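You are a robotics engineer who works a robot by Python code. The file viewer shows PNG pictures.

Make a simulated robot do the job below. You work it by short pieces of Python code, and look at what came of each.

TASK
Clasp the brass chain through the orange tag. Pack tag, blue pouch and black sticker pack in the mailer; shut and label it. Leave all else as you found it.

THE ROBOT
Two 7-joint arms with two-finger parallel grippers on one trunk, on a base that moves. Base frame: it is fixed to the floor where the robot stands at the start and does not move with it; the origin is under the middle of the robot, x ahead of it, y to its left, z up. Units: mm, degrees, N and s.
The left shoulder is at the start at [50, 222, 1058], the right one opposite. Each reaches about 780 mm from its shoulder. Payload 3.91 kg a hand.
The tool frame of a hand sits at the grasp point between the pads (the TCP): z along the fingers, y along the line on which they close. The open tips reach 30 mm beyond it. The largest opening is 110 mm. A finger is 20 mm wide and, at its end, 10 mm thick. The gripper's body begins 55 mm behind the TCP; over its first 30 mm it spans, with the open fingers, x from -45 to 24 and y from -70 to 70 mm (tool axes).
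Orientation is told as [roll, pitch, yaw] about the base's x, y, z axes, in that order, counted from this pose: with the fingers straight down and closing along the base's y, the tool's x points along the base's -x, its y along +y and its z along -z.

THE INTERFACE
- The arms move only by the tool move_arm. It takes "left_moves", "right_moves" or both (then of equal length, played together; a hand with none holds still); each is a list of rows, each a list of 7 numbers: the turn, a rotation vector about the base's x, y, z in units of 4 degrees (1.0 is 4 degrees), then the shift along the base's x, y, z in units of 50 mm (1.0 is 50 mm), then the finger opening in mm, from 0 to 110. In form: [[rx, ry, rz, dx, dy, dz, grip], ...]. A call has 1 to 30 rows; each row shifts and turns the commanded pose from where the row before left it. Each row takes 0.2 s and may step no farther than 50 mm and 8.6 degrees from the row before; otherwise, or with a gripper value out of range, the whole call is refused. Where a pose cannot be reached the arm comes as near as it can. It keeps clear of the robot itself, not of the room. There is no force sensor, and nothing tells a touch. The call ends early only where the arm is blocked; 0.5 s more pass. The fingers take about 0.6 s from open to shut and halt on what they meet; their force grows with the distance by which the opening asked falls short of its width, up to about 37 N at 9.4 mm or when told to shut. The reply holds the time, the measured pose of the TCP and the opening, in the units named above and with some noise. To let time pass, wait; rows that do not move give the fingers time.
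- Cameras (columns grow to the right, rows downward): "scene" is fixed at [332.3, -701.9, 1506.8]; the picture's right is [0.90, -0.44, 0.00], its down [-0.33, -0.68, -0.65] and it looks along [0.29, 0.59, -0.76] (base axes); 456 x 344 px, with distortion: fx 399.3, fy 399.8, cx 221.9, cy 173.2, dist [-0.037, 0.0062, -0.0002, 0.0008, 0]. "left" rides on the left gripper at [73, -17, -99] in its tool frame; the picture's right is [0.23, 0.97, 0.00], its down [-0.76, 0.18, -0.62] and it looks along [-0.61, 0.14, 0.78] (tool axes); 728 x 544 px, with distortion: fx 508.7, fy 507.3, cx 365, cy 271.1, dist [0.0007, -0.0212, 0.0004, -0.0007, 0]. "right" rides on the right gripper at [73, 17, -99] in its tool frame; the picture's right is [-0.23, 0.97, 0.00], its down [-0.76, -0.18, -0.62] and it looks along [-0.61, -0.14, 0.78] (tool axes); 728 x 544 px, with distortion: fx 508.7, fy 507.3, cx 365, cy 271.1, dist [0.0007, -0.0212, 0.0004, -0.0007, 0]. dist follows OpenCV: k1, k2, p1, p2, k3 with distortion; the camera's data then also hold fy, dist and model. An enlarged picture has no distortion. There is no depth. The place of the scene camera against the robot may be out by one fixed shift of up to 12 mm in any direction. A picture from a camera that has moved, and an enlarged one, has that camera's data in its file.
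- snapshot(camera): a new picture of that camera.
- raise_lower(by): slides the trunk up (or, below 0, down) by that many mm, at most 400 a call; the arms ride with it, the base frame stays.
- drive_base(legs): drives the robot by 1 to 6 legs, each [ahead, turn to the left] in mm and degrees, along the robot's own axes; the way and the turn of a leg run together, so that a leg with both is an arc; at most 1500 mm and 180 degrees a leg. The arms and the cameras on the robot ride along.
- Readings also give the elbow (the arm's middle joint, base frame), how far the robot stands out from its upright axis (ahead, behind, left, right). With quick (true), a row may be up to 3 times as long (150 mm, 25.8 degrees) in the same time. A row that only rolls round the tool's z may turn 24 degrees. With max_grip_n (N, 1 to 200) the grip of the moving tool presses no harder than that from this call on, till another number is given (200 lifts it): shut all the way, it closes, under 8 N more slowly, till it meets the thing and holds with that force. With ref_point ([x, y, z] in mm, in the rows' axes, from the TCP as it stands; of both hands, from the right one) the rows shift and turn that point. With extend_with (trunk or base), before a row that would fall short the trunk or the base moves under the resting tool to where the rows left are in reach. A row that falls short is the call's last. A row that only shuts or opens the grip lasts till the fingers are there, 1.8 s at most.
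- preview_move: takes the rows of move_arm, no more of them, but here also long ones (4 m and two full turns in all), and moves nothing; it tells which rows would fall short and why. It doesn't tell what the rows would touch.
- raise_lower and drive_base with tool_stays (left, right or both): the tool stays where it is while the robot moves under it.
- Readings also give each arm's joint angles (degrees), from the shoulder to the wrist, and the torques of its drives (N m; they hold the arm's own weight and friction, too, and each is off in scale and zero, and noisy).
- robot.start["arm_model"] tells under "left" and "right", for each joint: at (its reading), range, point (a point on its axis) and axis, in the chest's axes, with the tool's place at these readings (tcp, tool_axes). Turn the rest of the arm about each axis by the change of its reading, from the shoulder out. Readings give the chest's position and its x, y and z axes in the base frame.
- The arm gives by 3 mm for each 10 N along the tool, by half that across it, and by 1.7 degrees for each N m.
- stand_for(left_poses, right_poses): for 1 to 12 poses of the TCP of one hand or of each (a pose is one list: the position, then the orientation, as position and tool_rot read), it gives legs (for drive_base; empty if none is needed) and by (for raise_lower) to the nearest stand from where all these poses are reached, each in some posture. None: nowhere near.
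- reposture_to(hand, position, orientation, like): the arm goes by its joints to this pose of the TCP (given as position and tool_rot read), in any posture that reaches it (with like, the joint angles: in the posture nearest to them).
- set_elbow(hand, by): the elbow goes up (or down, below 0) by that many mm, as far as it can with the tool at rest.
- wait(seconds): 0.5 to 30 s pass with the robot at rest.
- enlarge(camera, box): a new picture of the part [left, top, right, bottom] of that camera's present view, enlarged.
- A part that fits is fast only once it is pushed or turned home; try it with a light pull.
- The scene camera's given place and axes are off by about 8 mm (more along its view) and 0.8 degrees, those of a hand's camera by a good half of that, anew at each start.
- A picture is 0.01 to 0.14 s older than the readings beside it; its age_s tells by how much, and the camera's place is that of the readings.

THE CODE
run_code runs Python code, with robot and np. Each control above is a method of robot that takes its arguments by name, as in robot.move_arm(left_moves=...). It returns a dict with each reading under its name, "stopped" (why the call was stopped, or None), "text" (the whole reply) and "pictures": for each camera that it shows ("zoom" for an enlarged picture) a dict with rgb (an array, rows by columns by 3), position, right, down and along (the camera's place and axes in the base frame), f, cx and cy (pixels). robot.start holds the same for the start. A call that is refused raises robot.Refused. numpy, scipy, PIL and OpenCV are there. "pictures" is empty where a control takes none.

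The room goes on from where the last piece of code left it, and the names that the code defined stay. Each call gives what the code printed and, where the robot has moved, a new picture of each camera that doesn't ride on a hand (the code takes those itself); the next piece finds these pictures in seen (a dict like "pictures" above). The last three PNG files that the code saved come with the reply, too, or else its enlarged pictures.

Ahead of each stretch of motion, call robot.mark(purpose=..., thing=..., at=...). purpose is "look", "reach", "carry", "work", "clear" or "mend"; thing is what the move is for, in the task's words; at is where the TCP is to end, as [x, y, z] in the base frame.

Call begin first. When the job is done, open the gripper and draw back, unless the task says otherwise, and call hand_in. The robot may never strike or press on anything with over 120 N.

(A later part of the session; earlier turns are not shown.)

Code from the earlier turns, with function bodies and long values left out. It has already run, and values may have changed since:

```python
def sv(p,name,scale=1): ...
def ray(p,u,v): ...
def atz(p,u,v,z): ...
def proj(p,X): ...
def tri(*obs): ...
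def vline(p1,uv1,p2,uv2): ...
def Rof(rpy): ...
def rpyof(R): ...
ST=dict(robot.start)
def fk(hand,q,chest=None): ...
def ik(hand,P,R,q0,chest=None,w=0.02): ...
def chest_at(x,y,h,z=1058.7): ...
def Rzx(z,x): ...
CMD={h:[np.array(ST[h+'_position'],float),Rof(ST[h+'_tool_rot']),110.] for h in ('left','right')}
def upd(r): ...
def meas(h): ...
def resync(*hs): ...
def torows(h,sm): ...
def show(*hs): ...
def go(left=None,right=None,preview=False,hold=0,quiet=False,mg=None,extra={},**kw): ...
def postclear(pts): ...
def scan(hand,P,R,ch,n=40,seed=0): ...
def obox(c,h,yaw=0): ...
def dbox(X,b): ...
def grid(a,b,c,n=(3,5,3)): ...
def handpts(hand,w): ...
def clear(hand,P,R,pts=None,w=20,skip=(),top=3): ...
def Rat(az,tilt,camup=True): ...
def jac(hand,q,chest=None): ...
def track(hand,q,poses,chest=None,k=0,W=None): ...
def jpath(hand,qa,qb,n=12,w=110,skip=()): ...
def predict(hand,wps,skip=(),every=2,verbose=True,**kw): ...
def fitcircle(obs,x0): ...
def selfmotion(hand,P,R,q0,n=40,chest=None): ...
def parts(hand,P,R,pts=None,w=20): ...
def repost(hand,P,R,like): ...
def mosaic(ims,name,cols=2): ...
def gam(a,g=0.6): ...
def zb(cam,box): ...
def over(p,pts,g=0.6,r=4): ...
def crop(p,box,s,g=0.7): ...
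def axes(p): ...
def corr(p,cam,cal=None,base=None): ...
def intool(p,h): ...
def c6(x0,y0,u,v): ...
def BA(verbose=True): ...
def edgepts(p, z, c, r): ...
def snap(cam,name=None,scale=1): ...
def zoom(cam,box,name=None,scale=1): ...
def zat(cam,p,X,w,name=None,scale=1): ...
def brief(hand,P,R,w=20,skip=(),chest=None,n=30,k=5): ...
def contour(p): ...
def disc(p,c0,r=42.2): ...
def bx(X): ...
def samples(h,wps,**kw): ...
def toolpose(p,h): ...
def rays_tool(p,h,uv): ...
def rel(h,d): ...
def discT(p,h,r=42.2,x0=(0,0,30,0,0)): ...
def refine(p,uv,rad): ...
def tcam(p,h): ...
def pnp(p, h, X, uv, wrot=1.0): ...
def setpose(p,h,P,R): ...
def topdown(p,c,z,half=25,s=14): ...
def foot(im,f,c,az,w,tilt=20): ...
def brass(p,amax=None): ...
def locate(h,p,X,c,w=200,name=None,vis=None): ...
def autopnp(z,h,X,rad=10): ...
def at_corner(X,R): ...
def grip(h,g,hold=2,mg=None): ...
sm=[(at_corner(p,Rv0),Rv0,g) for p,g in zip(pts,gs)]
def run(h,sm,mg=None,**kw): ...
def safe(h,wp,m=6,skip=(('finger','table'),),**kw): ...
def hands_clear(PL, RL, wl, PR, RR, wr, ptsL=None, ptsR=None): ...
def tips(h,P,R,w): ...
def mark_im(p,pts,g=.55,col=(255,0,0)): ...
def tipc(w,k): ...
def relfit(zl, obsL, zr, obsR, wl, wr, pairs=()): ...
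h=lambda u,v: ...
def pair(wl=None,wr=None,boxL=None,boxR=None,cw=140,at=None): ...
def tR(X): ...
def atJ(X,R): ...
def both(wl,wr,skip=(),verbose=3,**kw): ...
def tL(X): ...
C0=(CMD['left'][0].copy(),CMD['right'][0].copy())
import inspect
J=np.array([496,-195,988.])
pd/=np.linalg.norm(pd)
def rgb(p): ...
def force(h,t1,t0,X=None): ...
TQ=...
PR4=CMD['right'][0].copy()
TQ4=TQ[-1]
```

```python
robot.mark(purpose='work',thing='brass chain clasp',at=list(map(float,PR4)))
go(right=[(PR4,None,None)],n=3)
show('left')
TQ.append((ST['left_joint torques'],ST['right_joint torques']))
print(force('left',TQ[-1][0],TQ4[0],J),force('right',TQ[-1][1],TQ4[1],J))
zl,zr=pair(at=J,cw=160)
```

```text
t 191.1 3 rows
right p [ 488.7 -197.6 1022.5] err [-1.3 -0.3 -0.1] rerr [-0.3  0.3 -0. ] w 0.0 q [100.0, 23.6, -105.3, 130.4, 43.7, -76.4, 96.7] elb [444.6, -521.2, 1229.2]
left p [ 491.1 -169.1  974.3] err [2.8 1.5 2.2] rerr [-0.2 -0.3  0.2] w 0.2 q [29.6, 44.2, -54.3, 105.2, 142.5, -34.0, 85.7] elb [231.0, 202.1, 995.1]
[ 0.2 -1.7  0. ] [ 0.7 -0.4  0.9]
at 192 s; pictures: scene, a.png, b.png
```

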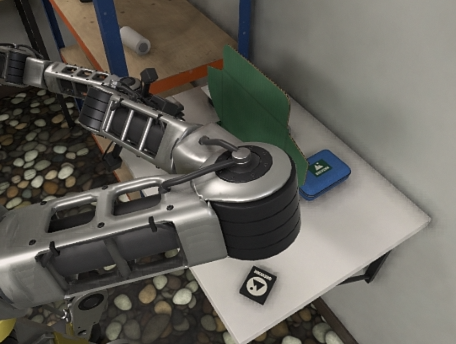

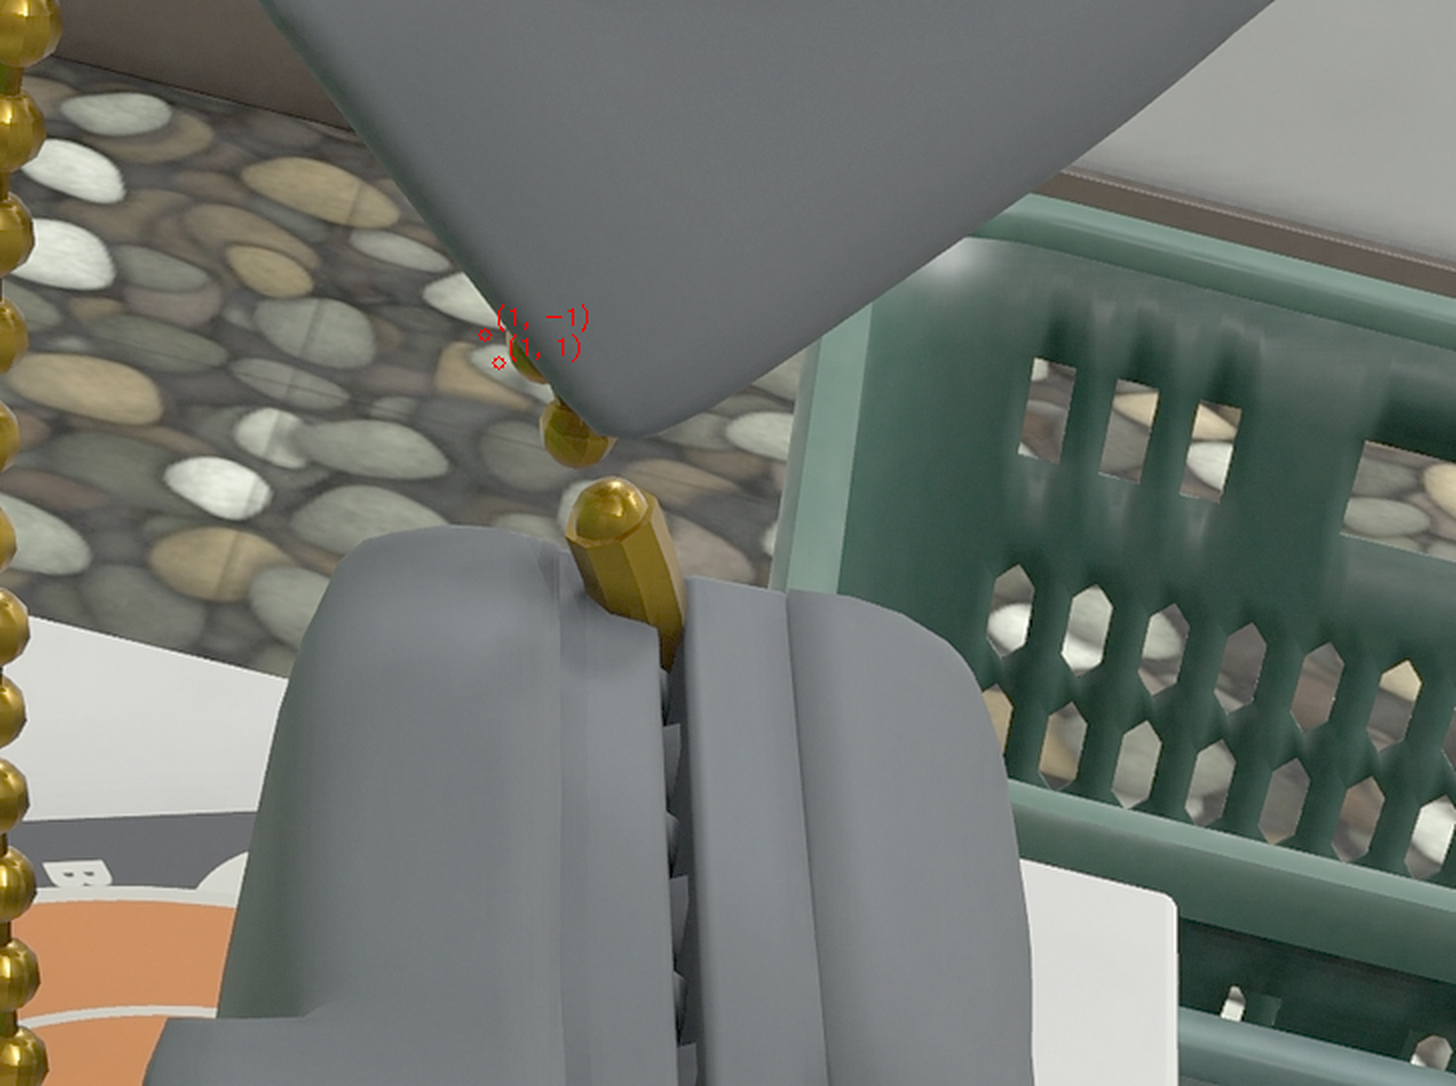

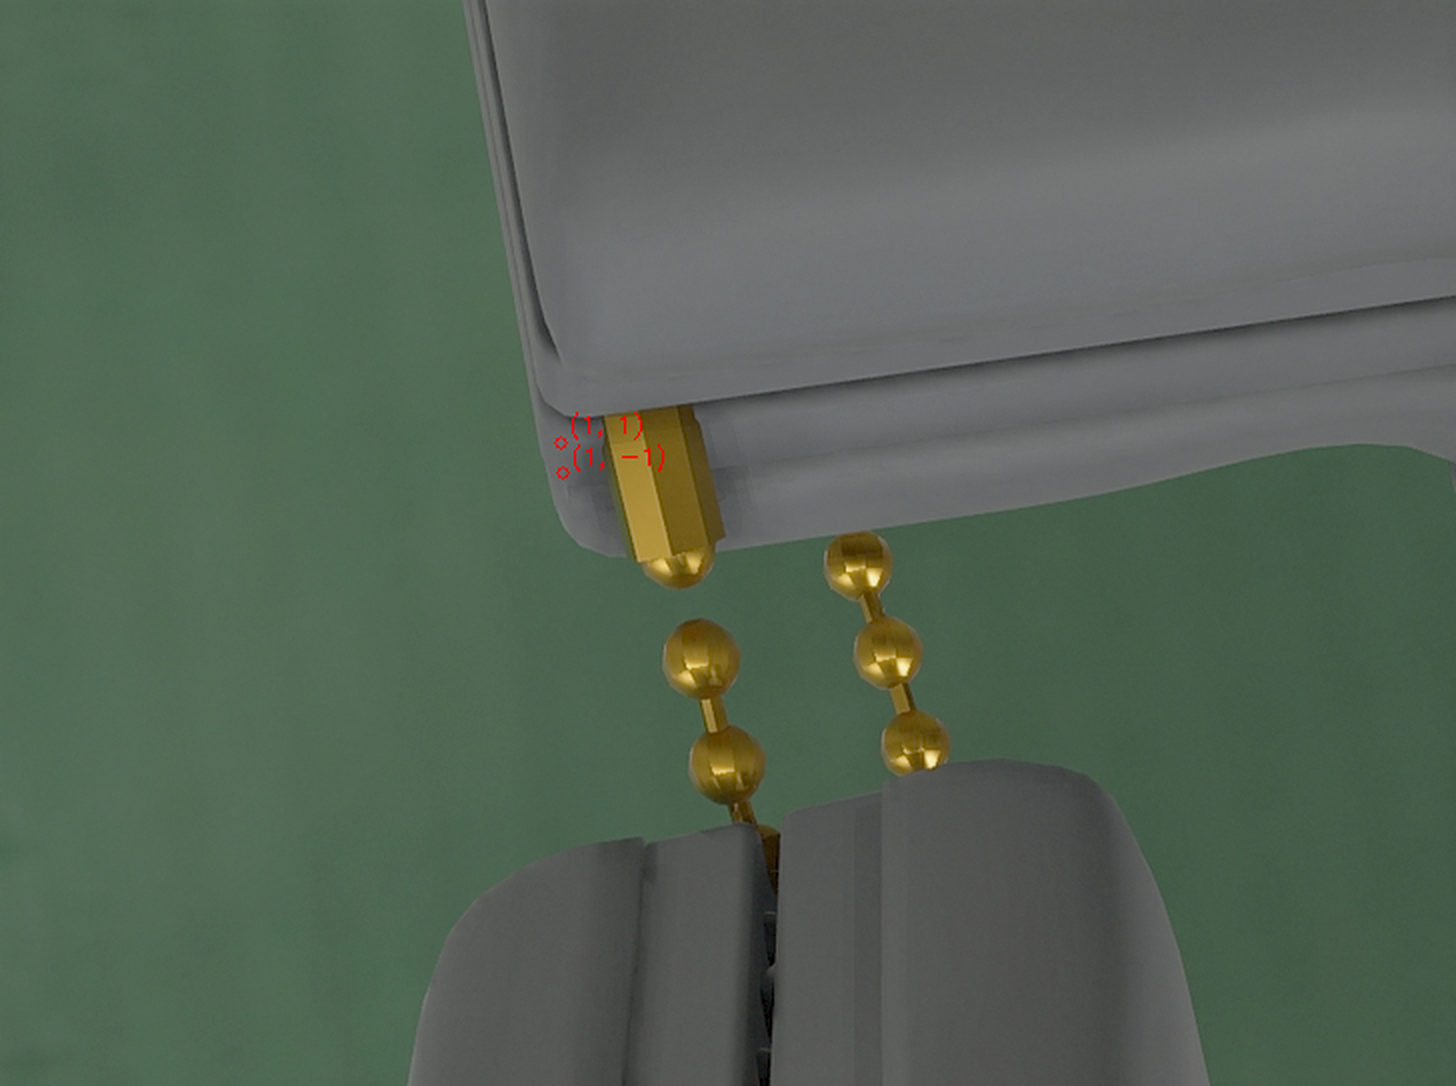

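```python
RLc=CMD['left'][1]
Pn=CMD['left'][0]+4*pd+RLc@np.array([3.0,-1.5,1.0])
print(hands_clear(Pn,RLc,6,CMD['right'][0],CMD['right'][1],0))
robot.mark(purpose='reach',thing='brass chain clasp sleeve',at=list(map(float,Pn)))
P0_=CMD['left'][0]
run('left',[(P0_+2*pd,RLc,0),(P0_+4*pd,RLc,6),(P0_+4*pd,RLc,6),(P0_+4*pd+(Pn-P0_-4*pd)*.5,RLc,6),(Pn,RLc,6)])
zl,zr=pair(at=J,cw=160)
```

```text
[(5.1, 'rtipA', 'lfing'), (5.2, 'lfing', 'rtipA'), (6.0, 'ltipB', 'rtipA')]
t 193.0
left p [ 492.4 -169.5  977.9] err [ 0.2  0.8 -0.4] rerr [-0.  -0.2  0. ] w 6.0 q [30.7, 44.4, -54.7, 105.4, 142.2, -34.0, 87.1] elb [238.2, 205.3, 998.8]
at 193 s; pictures: scene, a.png, b.png
```

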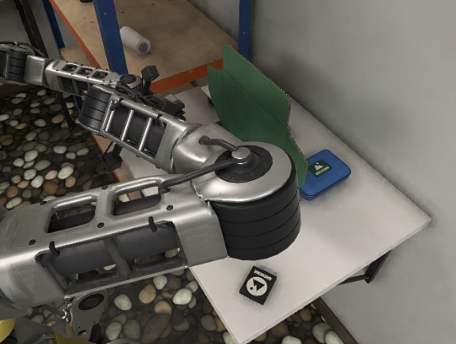

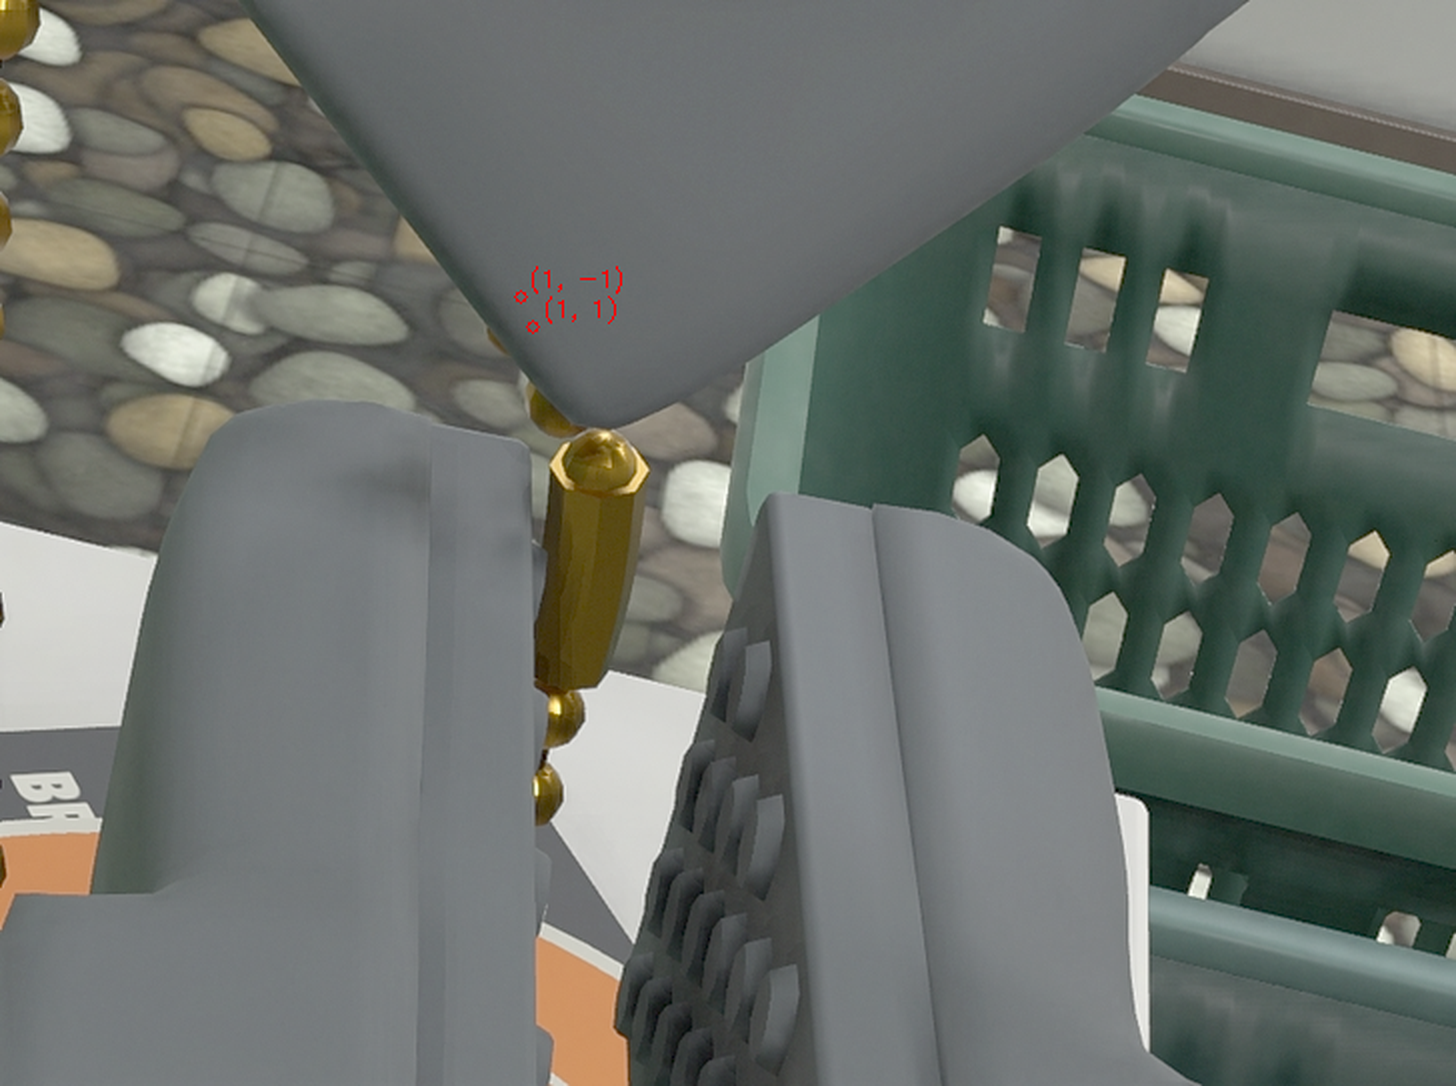

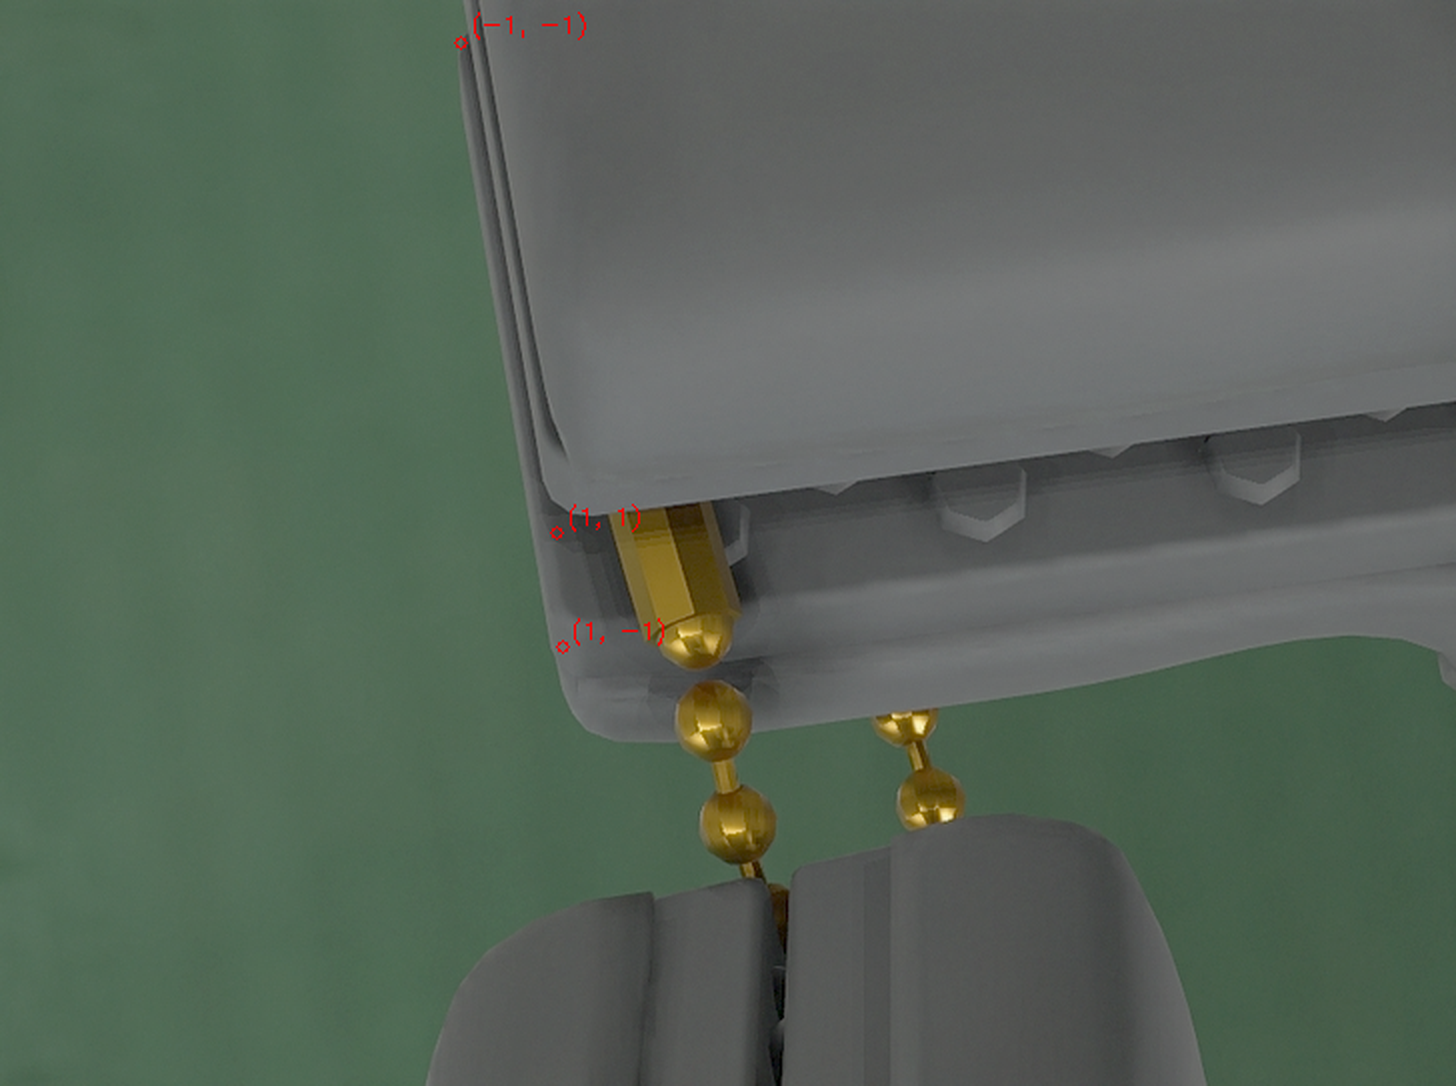

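```python
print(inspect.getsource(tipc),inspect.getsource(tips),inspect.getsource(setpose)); print(h(100,100))
mL,mR=h(600,462),h(695,633)
ql,qr_,TL,TR=relfit(zl,{},zr,{(1,-1):h(556,643),(1,1):h(553,516)},6.0,0.0,pairs=[(mL,mR),(h(560,400),h(714,720))])
Xm,e=tri((ql,*mL),(qr_,*mR));X5,e5=tri((ql,*h(560,400)),(qr_,*h(714,720)))
print(tL(Xm),tL(X5),e,e5,tR(Xm),tR(X5))
# from the left camera alone, with the mouth 1.3 off the -y pad
o,d=ray(ql,*mL);o=tL(o);d=d@TL[1]
for x in (10,11,12,13): print(o+d*(x-o[0])/d[0])
o,d=ray(qr_,*mR);o=tL(o);d=d@TL[1]
for y in (-2,-1.5,-1,0): print(o+d*(y-o[1])/d[1])
```

```text
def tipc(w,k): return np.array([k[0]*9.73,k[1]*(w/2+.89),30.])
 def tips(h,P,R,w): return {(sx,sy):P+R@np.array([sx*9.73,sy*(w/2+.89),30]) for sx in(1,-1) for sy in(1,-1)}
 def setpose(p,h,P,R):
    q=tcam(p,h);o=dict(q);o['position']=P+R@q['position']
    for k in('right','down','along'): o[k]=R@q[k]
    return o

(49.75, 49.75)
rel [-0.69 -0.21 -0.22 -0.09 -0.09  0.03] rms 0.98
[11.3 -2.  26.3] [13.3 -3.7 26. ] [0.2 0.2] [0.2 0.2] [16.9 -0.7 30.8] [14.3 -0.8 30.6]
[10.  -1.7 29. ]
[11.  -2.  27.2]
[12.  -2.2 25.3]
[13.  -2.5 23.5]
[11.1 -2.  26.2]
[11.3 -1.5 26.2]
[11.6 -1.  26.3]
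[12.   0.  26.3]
at 193 s; pictures: none, as the robot has not moved
```

```python
crn=tL(TR[0]+TR[1]@np.array([10,0,30.]));print('right corner in left tool',crn)
dL=np.array([0.2,-1.8,0]);Pn=CMD['left'][0]+RLc@dL
robot.mark(purpose='reach',thing='brass chain clasp sleeve',at=list(map(float,Pn)))
run('left',[(Pn,RLc,6),(Pn,RLc,0),(Pn,RLc,0),(Pn,RLc,0)])
crn=crn-dL
tgt=np.array([12.6,-7.0,crn[2]]);Pr=CMD['right'][0]+RLc@(tgt-crn)
print(crn,tgt,hands_clear(Pn,RLc,0,Pr,CMD['right'][1],0))
robot.mark(purpose='work',thing='brass chain clasp',at=list(map(float,Pr)))
go(right=[(Pr,None,None)],n=3)
TQ5=(ST['left_joint torques'],ST['right_joint torques'])
zl,zr=pair(at=J,cw=160)
```

```text
right corner in left tool [16.8 -6.1 24.6]
t 194.6
left p [ 495.  -169.2  977.6] err [ 1.1  0.7 -0.9] rerr [ 0.  -0.2  0.2] w 0.0 q [31.0, 44.2, -54.7, 104.9, 142.2, -34.3, 87.2] elb [236.7, 204.4, 998.4]
[16.6 -4.3 24.6] [12.6 -7.  24.6] [(1.4, 'lfing', 'rtipA'), (1.4, 'rtipA', 'lfing'), (1.8, 'ltipB', 'rtipA')]
t 195.8 3 rows
right p [ 493.5 -196.5 1019. ] err [0.9 0.3 0.4] rerr [-0.1 -0.   0. ] w 0.0 q [99.6, 23.6, -105.6, 129.7, 42.8, -75.9, 96.5] elb [445.6, -522.6, 1226.1]
at 196 s; pictures: scene, a.png, b.png
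```

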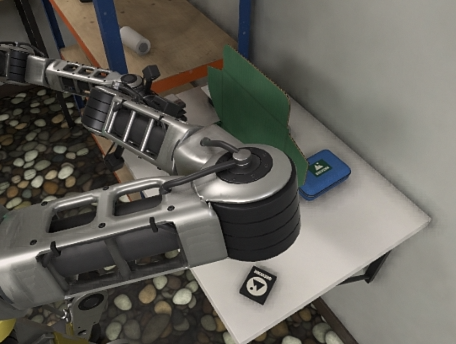

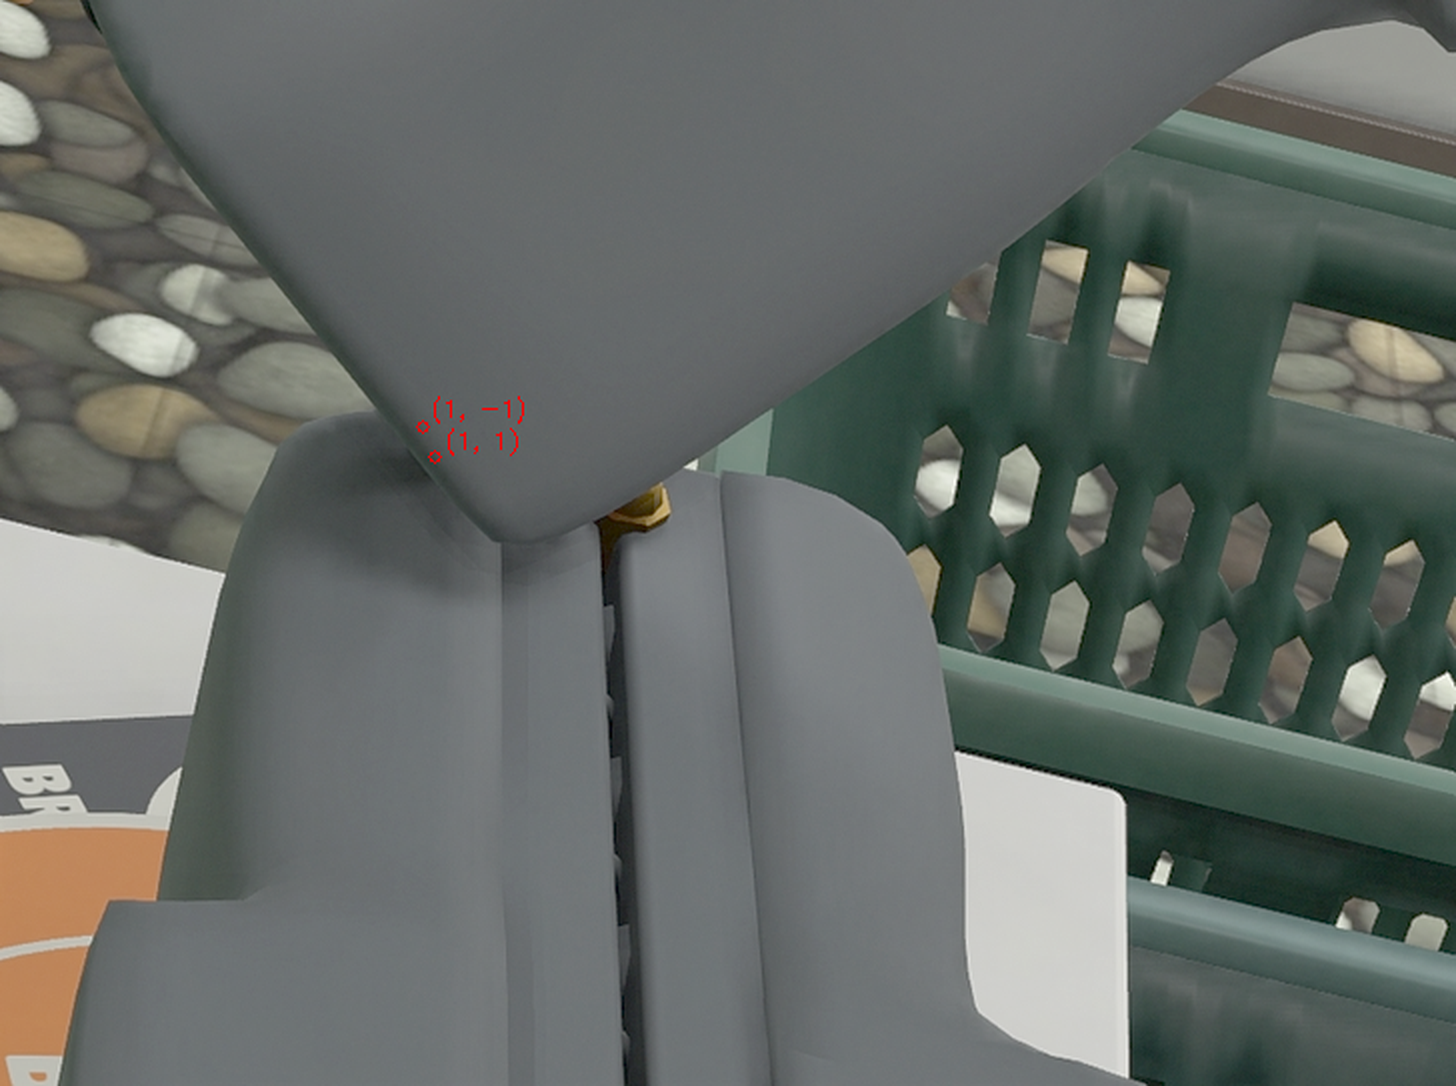

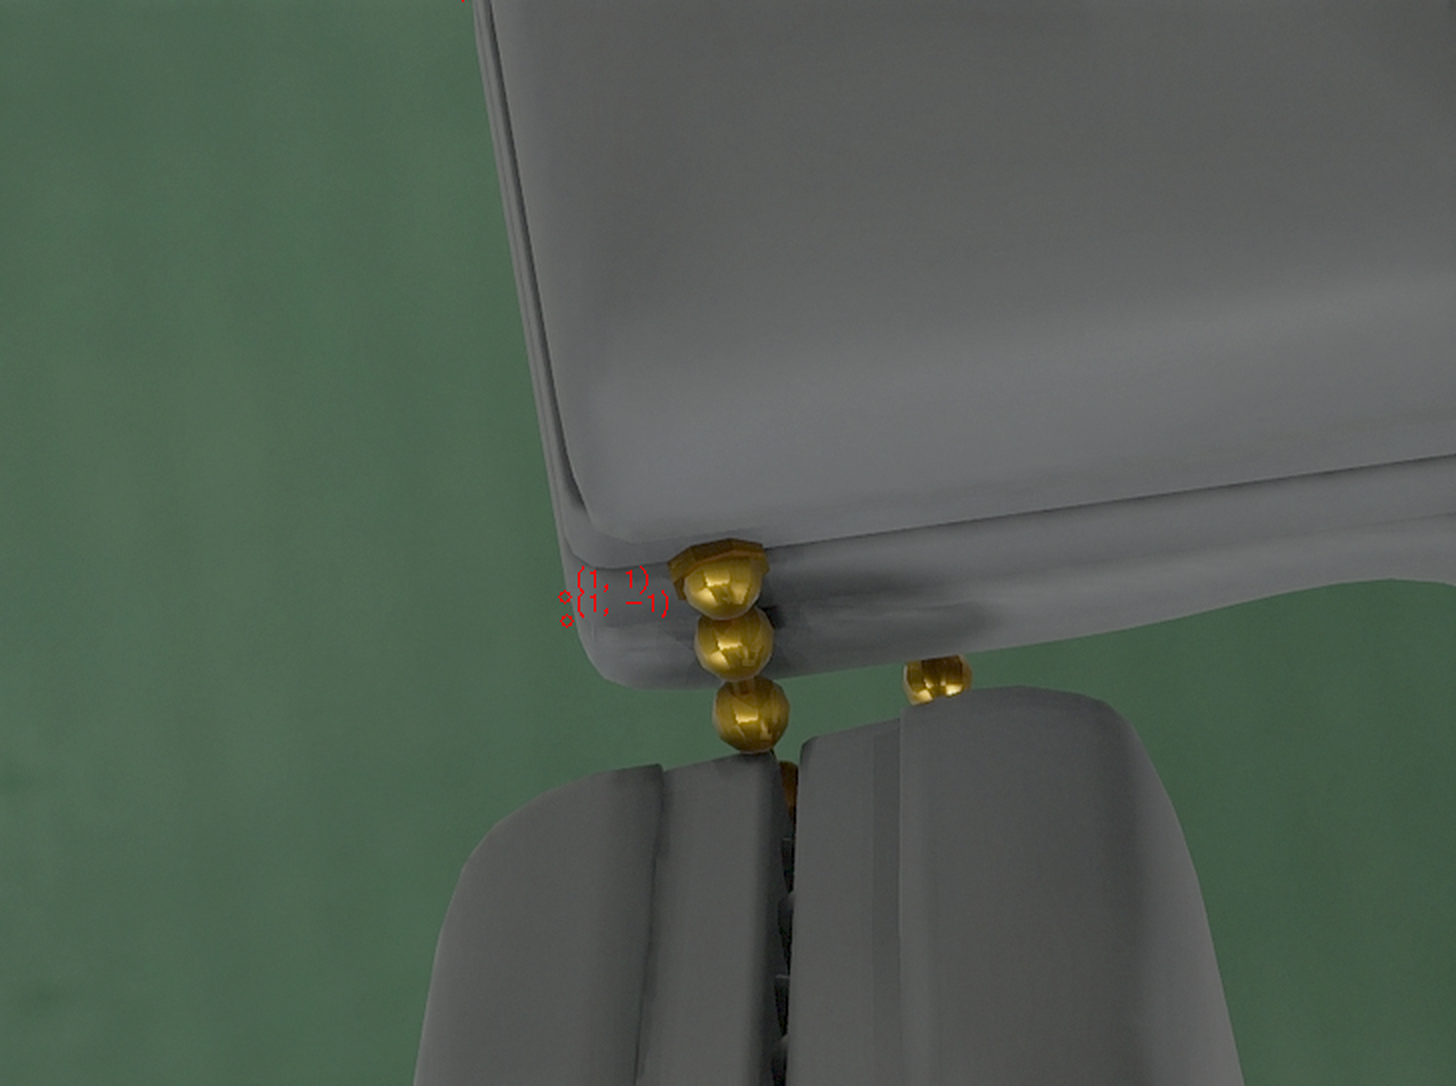

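```python
sd=np.array([np.cos(np.radians(16)),np.sin(np.radians(16)),0.03])
PR5=CMD['right'][0].copy()
robot.mark(purpose='work',thing='brass chain clasp',at=list(map(float,PR5+sd*12)))
fp=0
for i in range(2):
    go(right=[(CMD['right'][0]+sd*6,None,None)],n=2,quiet=True)
    fl,fr=force('left',ST['left_joint torques'],TQ5[0],J),force('right',ST['right_joint torques'],TQ5[1],J)
    f_=(fr-fl)@sd/2;print(fl,fr,f_)
    if f_<fp-2: break
    fp=f_
show('left','right')
zl,zr=pair(at=J+sd*3,cw=180)
```

```text
[-4.8 -1.7 -1. ] [ 4.9  3.2 -1.2] 5.337533809001006
[-8.9  0.3 -0.3] [ 7.8  1.6 -0.3] 8.215000614886856
left p [ 499.2 -167.2  977.8] err [ 5.3  2.7 -0.7] rerr [ 0.  -0.3  0.8] w 0.0 q [31.1, 44.2, -54.5, 104.7, 142.2, -33.7, 87.3] elb [237.1, 205.6, 998.2]
right p [ 499.6 -194.3 1018.4] err [-4.5 -0.8 -0.6] rerr [-0.3  0.5  0. ] w 0.0 q [99.4, 23.7, -105.3, 127.9, 43.8, -74.4, 94.8] elb [444.3, -526.3, 1223.8]
at 198 s; pictures: scene, a.png, b.png
```

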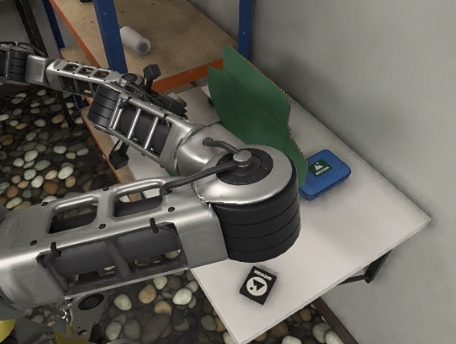

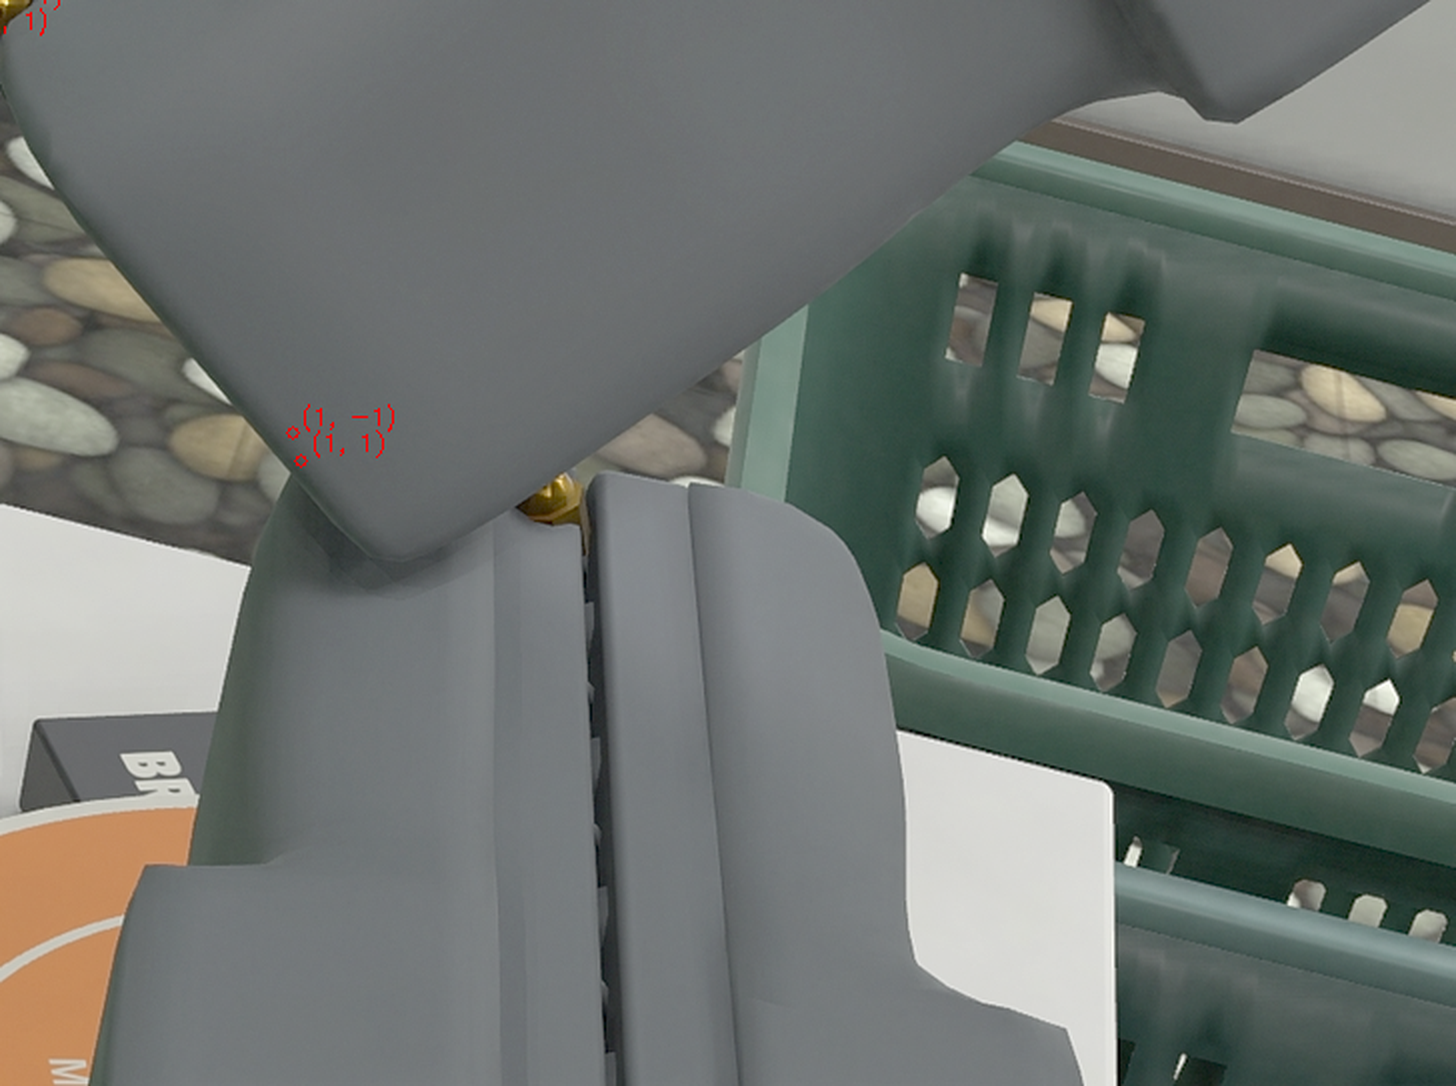

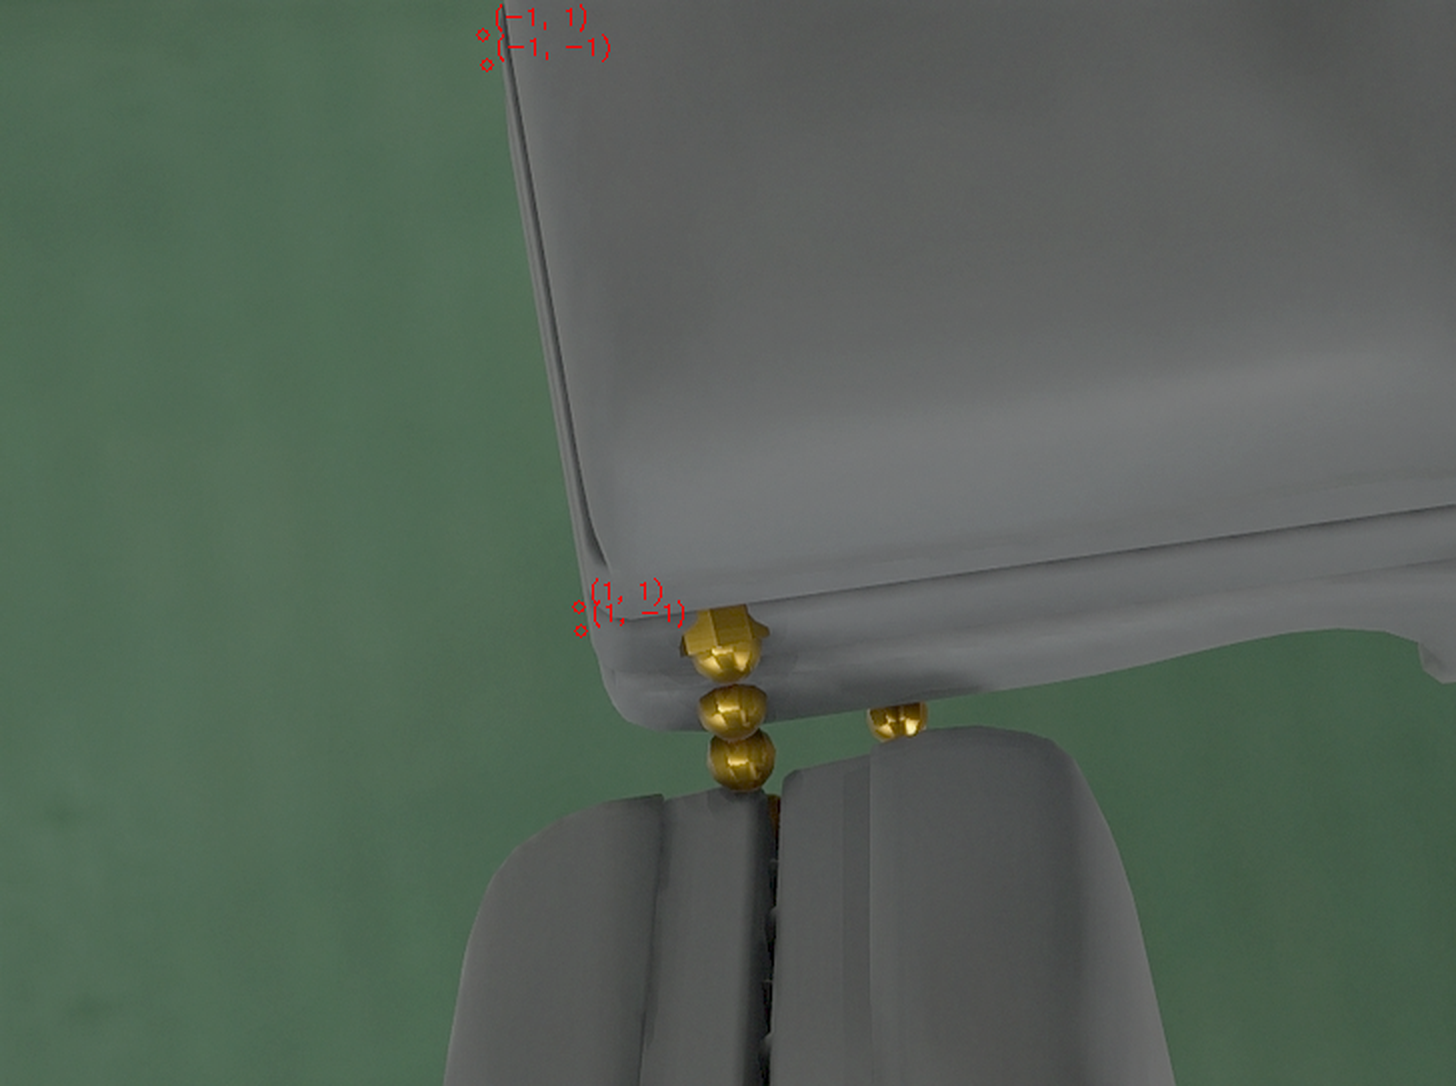

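```python
robot.mark(purpose='work',thing='brass chain clasp',at=list(map(float,CMD['right'][0]+sd*16)))
for i in range(2):
    go(right=[(CMD['right'][0]+sd*8,None,None)],n=2,quiet=True)
    fl,fr=force('left',ST['left_joint torques'],TQ5[0],J),force('right',ST['right_joint torques'],TQ5[1],J)
    f_=(fr-fl)@sd/2;print(fl,fr,f_)
    if f_<fp-2: break
    fp=f_
show('left','right')
zl,zr=pair(at=J+sd*10,cw=200)
```

```text
[-13.7  -1.5  -1.8] [12.   4.4  1. ] 13.191954891850994
[-18.9  -3.3  -1.5] [17.5  6.6  1. ] 18.88510428120843
left p [ 503.4 -166.2  979.6] err [9.5 3.7 1.1] rerr [ 0.  -0.2  1.9] w 0.0 q [31.1, 44.3, -54.2, 104.5, 142.3, -33.0, 87.4] elb [236.1, 203.9, 997.7]
right p [ 509.8 -190.4 1018.1] err [-9.7 -1.3 -1.4] rerr [-0.4  1.4  0.4] w 0.0 q [99.3, 23.5, -104.8, 125.3, 45.6, -72.7, 92.5] elb [445.1, -523.7, 1222.4]
at 201 s; pictures: scene, a.png, b.png
```

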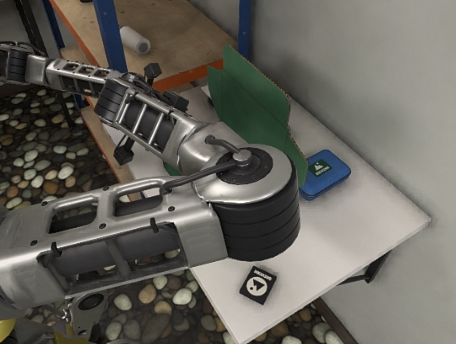

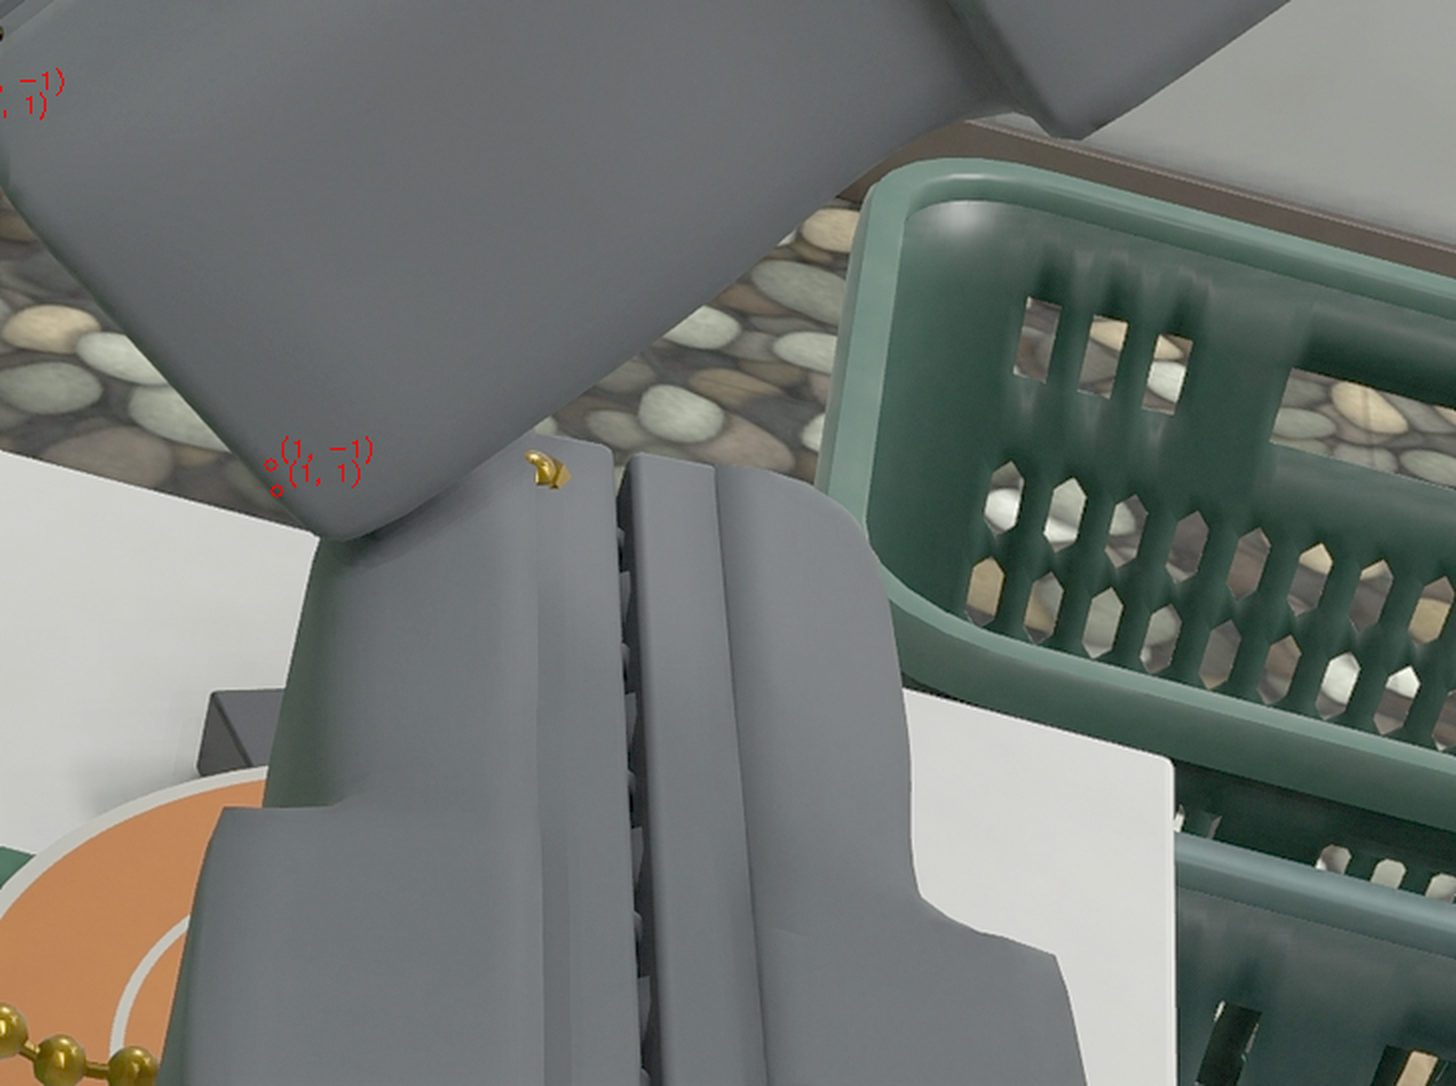

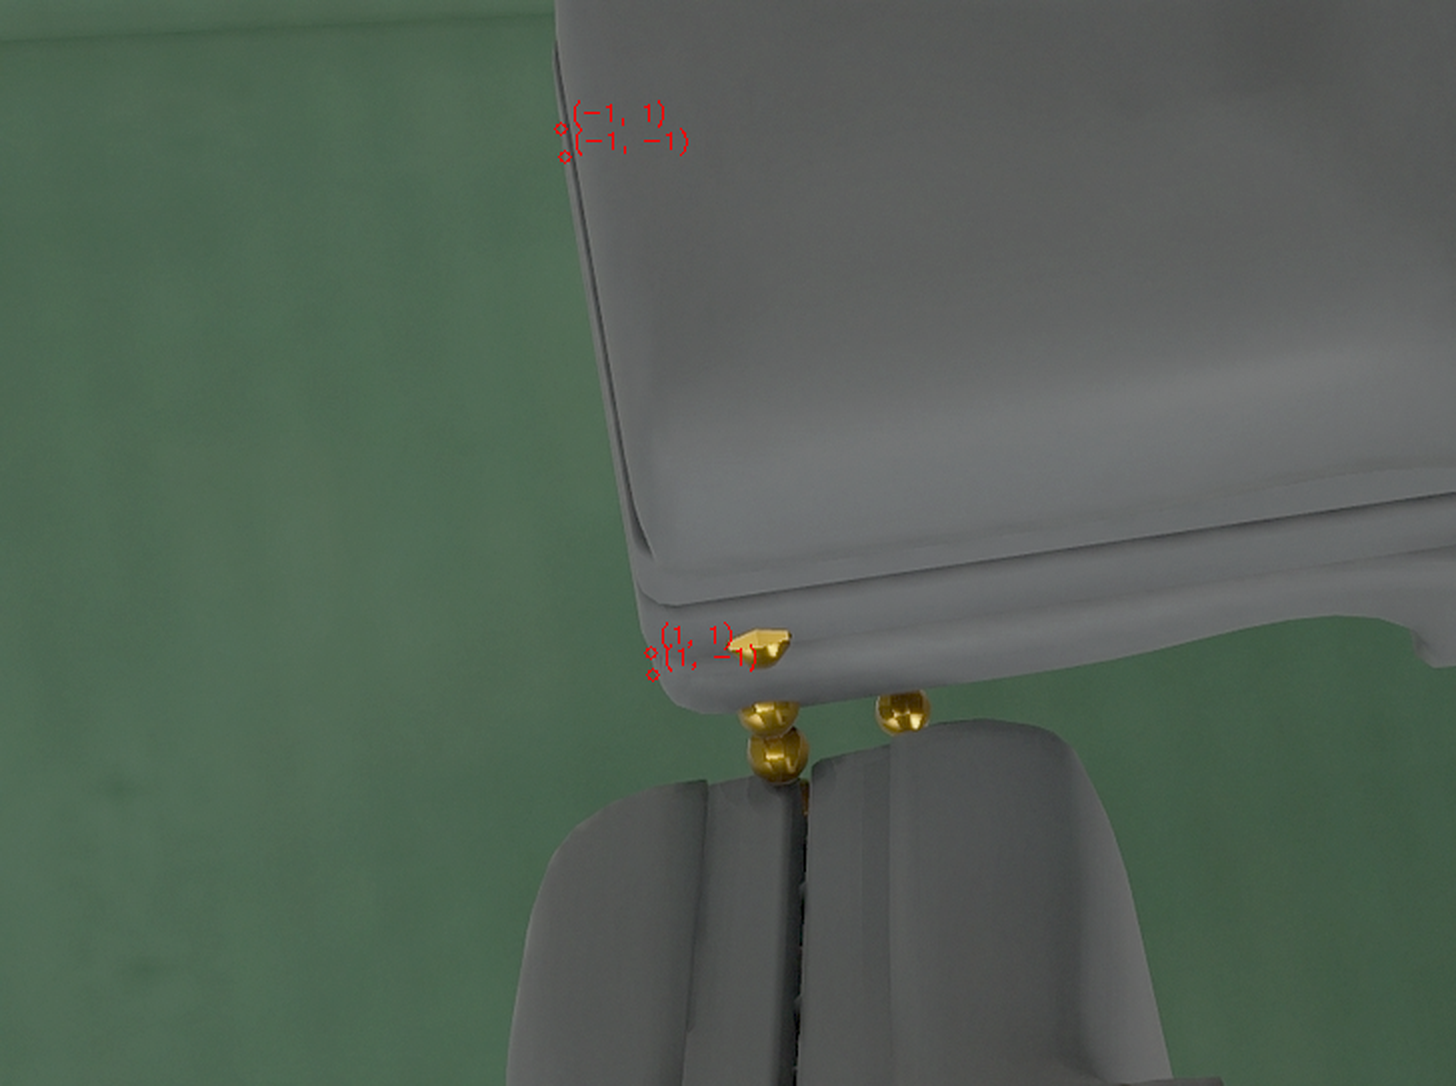

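```python
RRc=CMD['right'][1]
c0=np.array([12.6,-7.0,24.6])
def rpos(c): return PR5+RLc@(np.array(c)-c0)
# the corner's way over the mouth, in the left tool's axes
way=[rpos([13.0,-6.5,24.6]),rpos([16.0,-3,25.4]),rpos([16.0,3,26.7]),rpos([14.0,8,27.8])]
bd=np.array([-np.cos(np.radians(22))*np.cos(np.radians(14)),-np.sin(np.radians(22))*np.cos(np.radians(14)),np.sin(np.radians(14))])
for p_ in way+[way[-1]+bd*k for k in(10,40,80)]: print(hands_clear(CMD['left'][0],RLc,0,p_,RRc,0))
safe('right',[(way[-1]+bd*80,RRc,0)])
robot.mark(purpose='work',thing='brass chain clasp',at=list(map(float,way[-1]+bd*14)))
Pc=CMD['right'][0]
sm=[(Pc+(way[0]-Pc)*f,RRc,0) for f in(.25,.55,.8,1)]+[(p_,RRc,0) for p_ in way[1:]]+[(way[-1]+bd*k,RRc,0) for k in(6,14)]
run('right',sm)
PR6=way[-1]
def tension(d):
    fl,fr=force('left',ST['left_joint torques'],TQ5[0],J),force('right',ST['right_joint torques'],TQ5[1],J)
    f_=(fr-fl)@d/2;print(fl,fr,round(f_,1));return f_
tension(bd);show('left')
zl,zr=pair(at=J+bd*5,cw=200)
```

```text
[(1.7, 'lfing', 'rtipA'), (1.7, 'rtipA', 'lfing'), (2.2, 'ltipB', 'rtipA')]
[(4.6, 'rtipA', 'lfing'), (5.2, 'ltipB', 'rtipA'), (5.2, 'ltipB', 'rtipB')]
[(5.2, 'ltipA', 'rtipB'), (5.2, 'rtipA', 'ltipA'), (5.2, 'rtipB', 'ltipA')]
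[(3.2, 'ltipA', 'rtipA'), (3.2, 'rtipA', 'ltipA'), (3.2, 'rtipB', 'ltipA')]
[(7.6, 'lfing', 'rtipA'), (7.6, 'rtipA', 'lfing'), (8.2, 'ltipA', 'rtipB')]
[(30.3, 'lfing', 'rtipA'), (30.3, 'rtipA', 'lfing'), (33.7, 'lfing', 'rtipB')]
[(65.8, 'lfing', 'rtipA'), (65.8, 'rtipA', 'lfing'), (67.1, 'lfing', 'rtipB')]
right worst (112, 'finger', 'lid') miss 21.8 q end [ 113.   17. -107.  141.   56.  -81.  112.]
Traceback (most recent call last):
  File "code120", line 8, in <module>
    safe('right',[(way[-1]+bd*80,RRc,0)])
    ~~~~^^^^^^^^^^^^^^^^^^^^^^^^^^^^^^^^^
  File "code76", line 9, in safe
    print(h,'worst',w,'miss',round(miss,1),'q end',np.round(qs[-1]));assert w[0]>=m and miss<2,'unsafe'
                                                                            ^^^^^^^^^^^^^^^^^^
AssertionError: unsafe
at 201 s; pictures: none, as the robot has not moved
```

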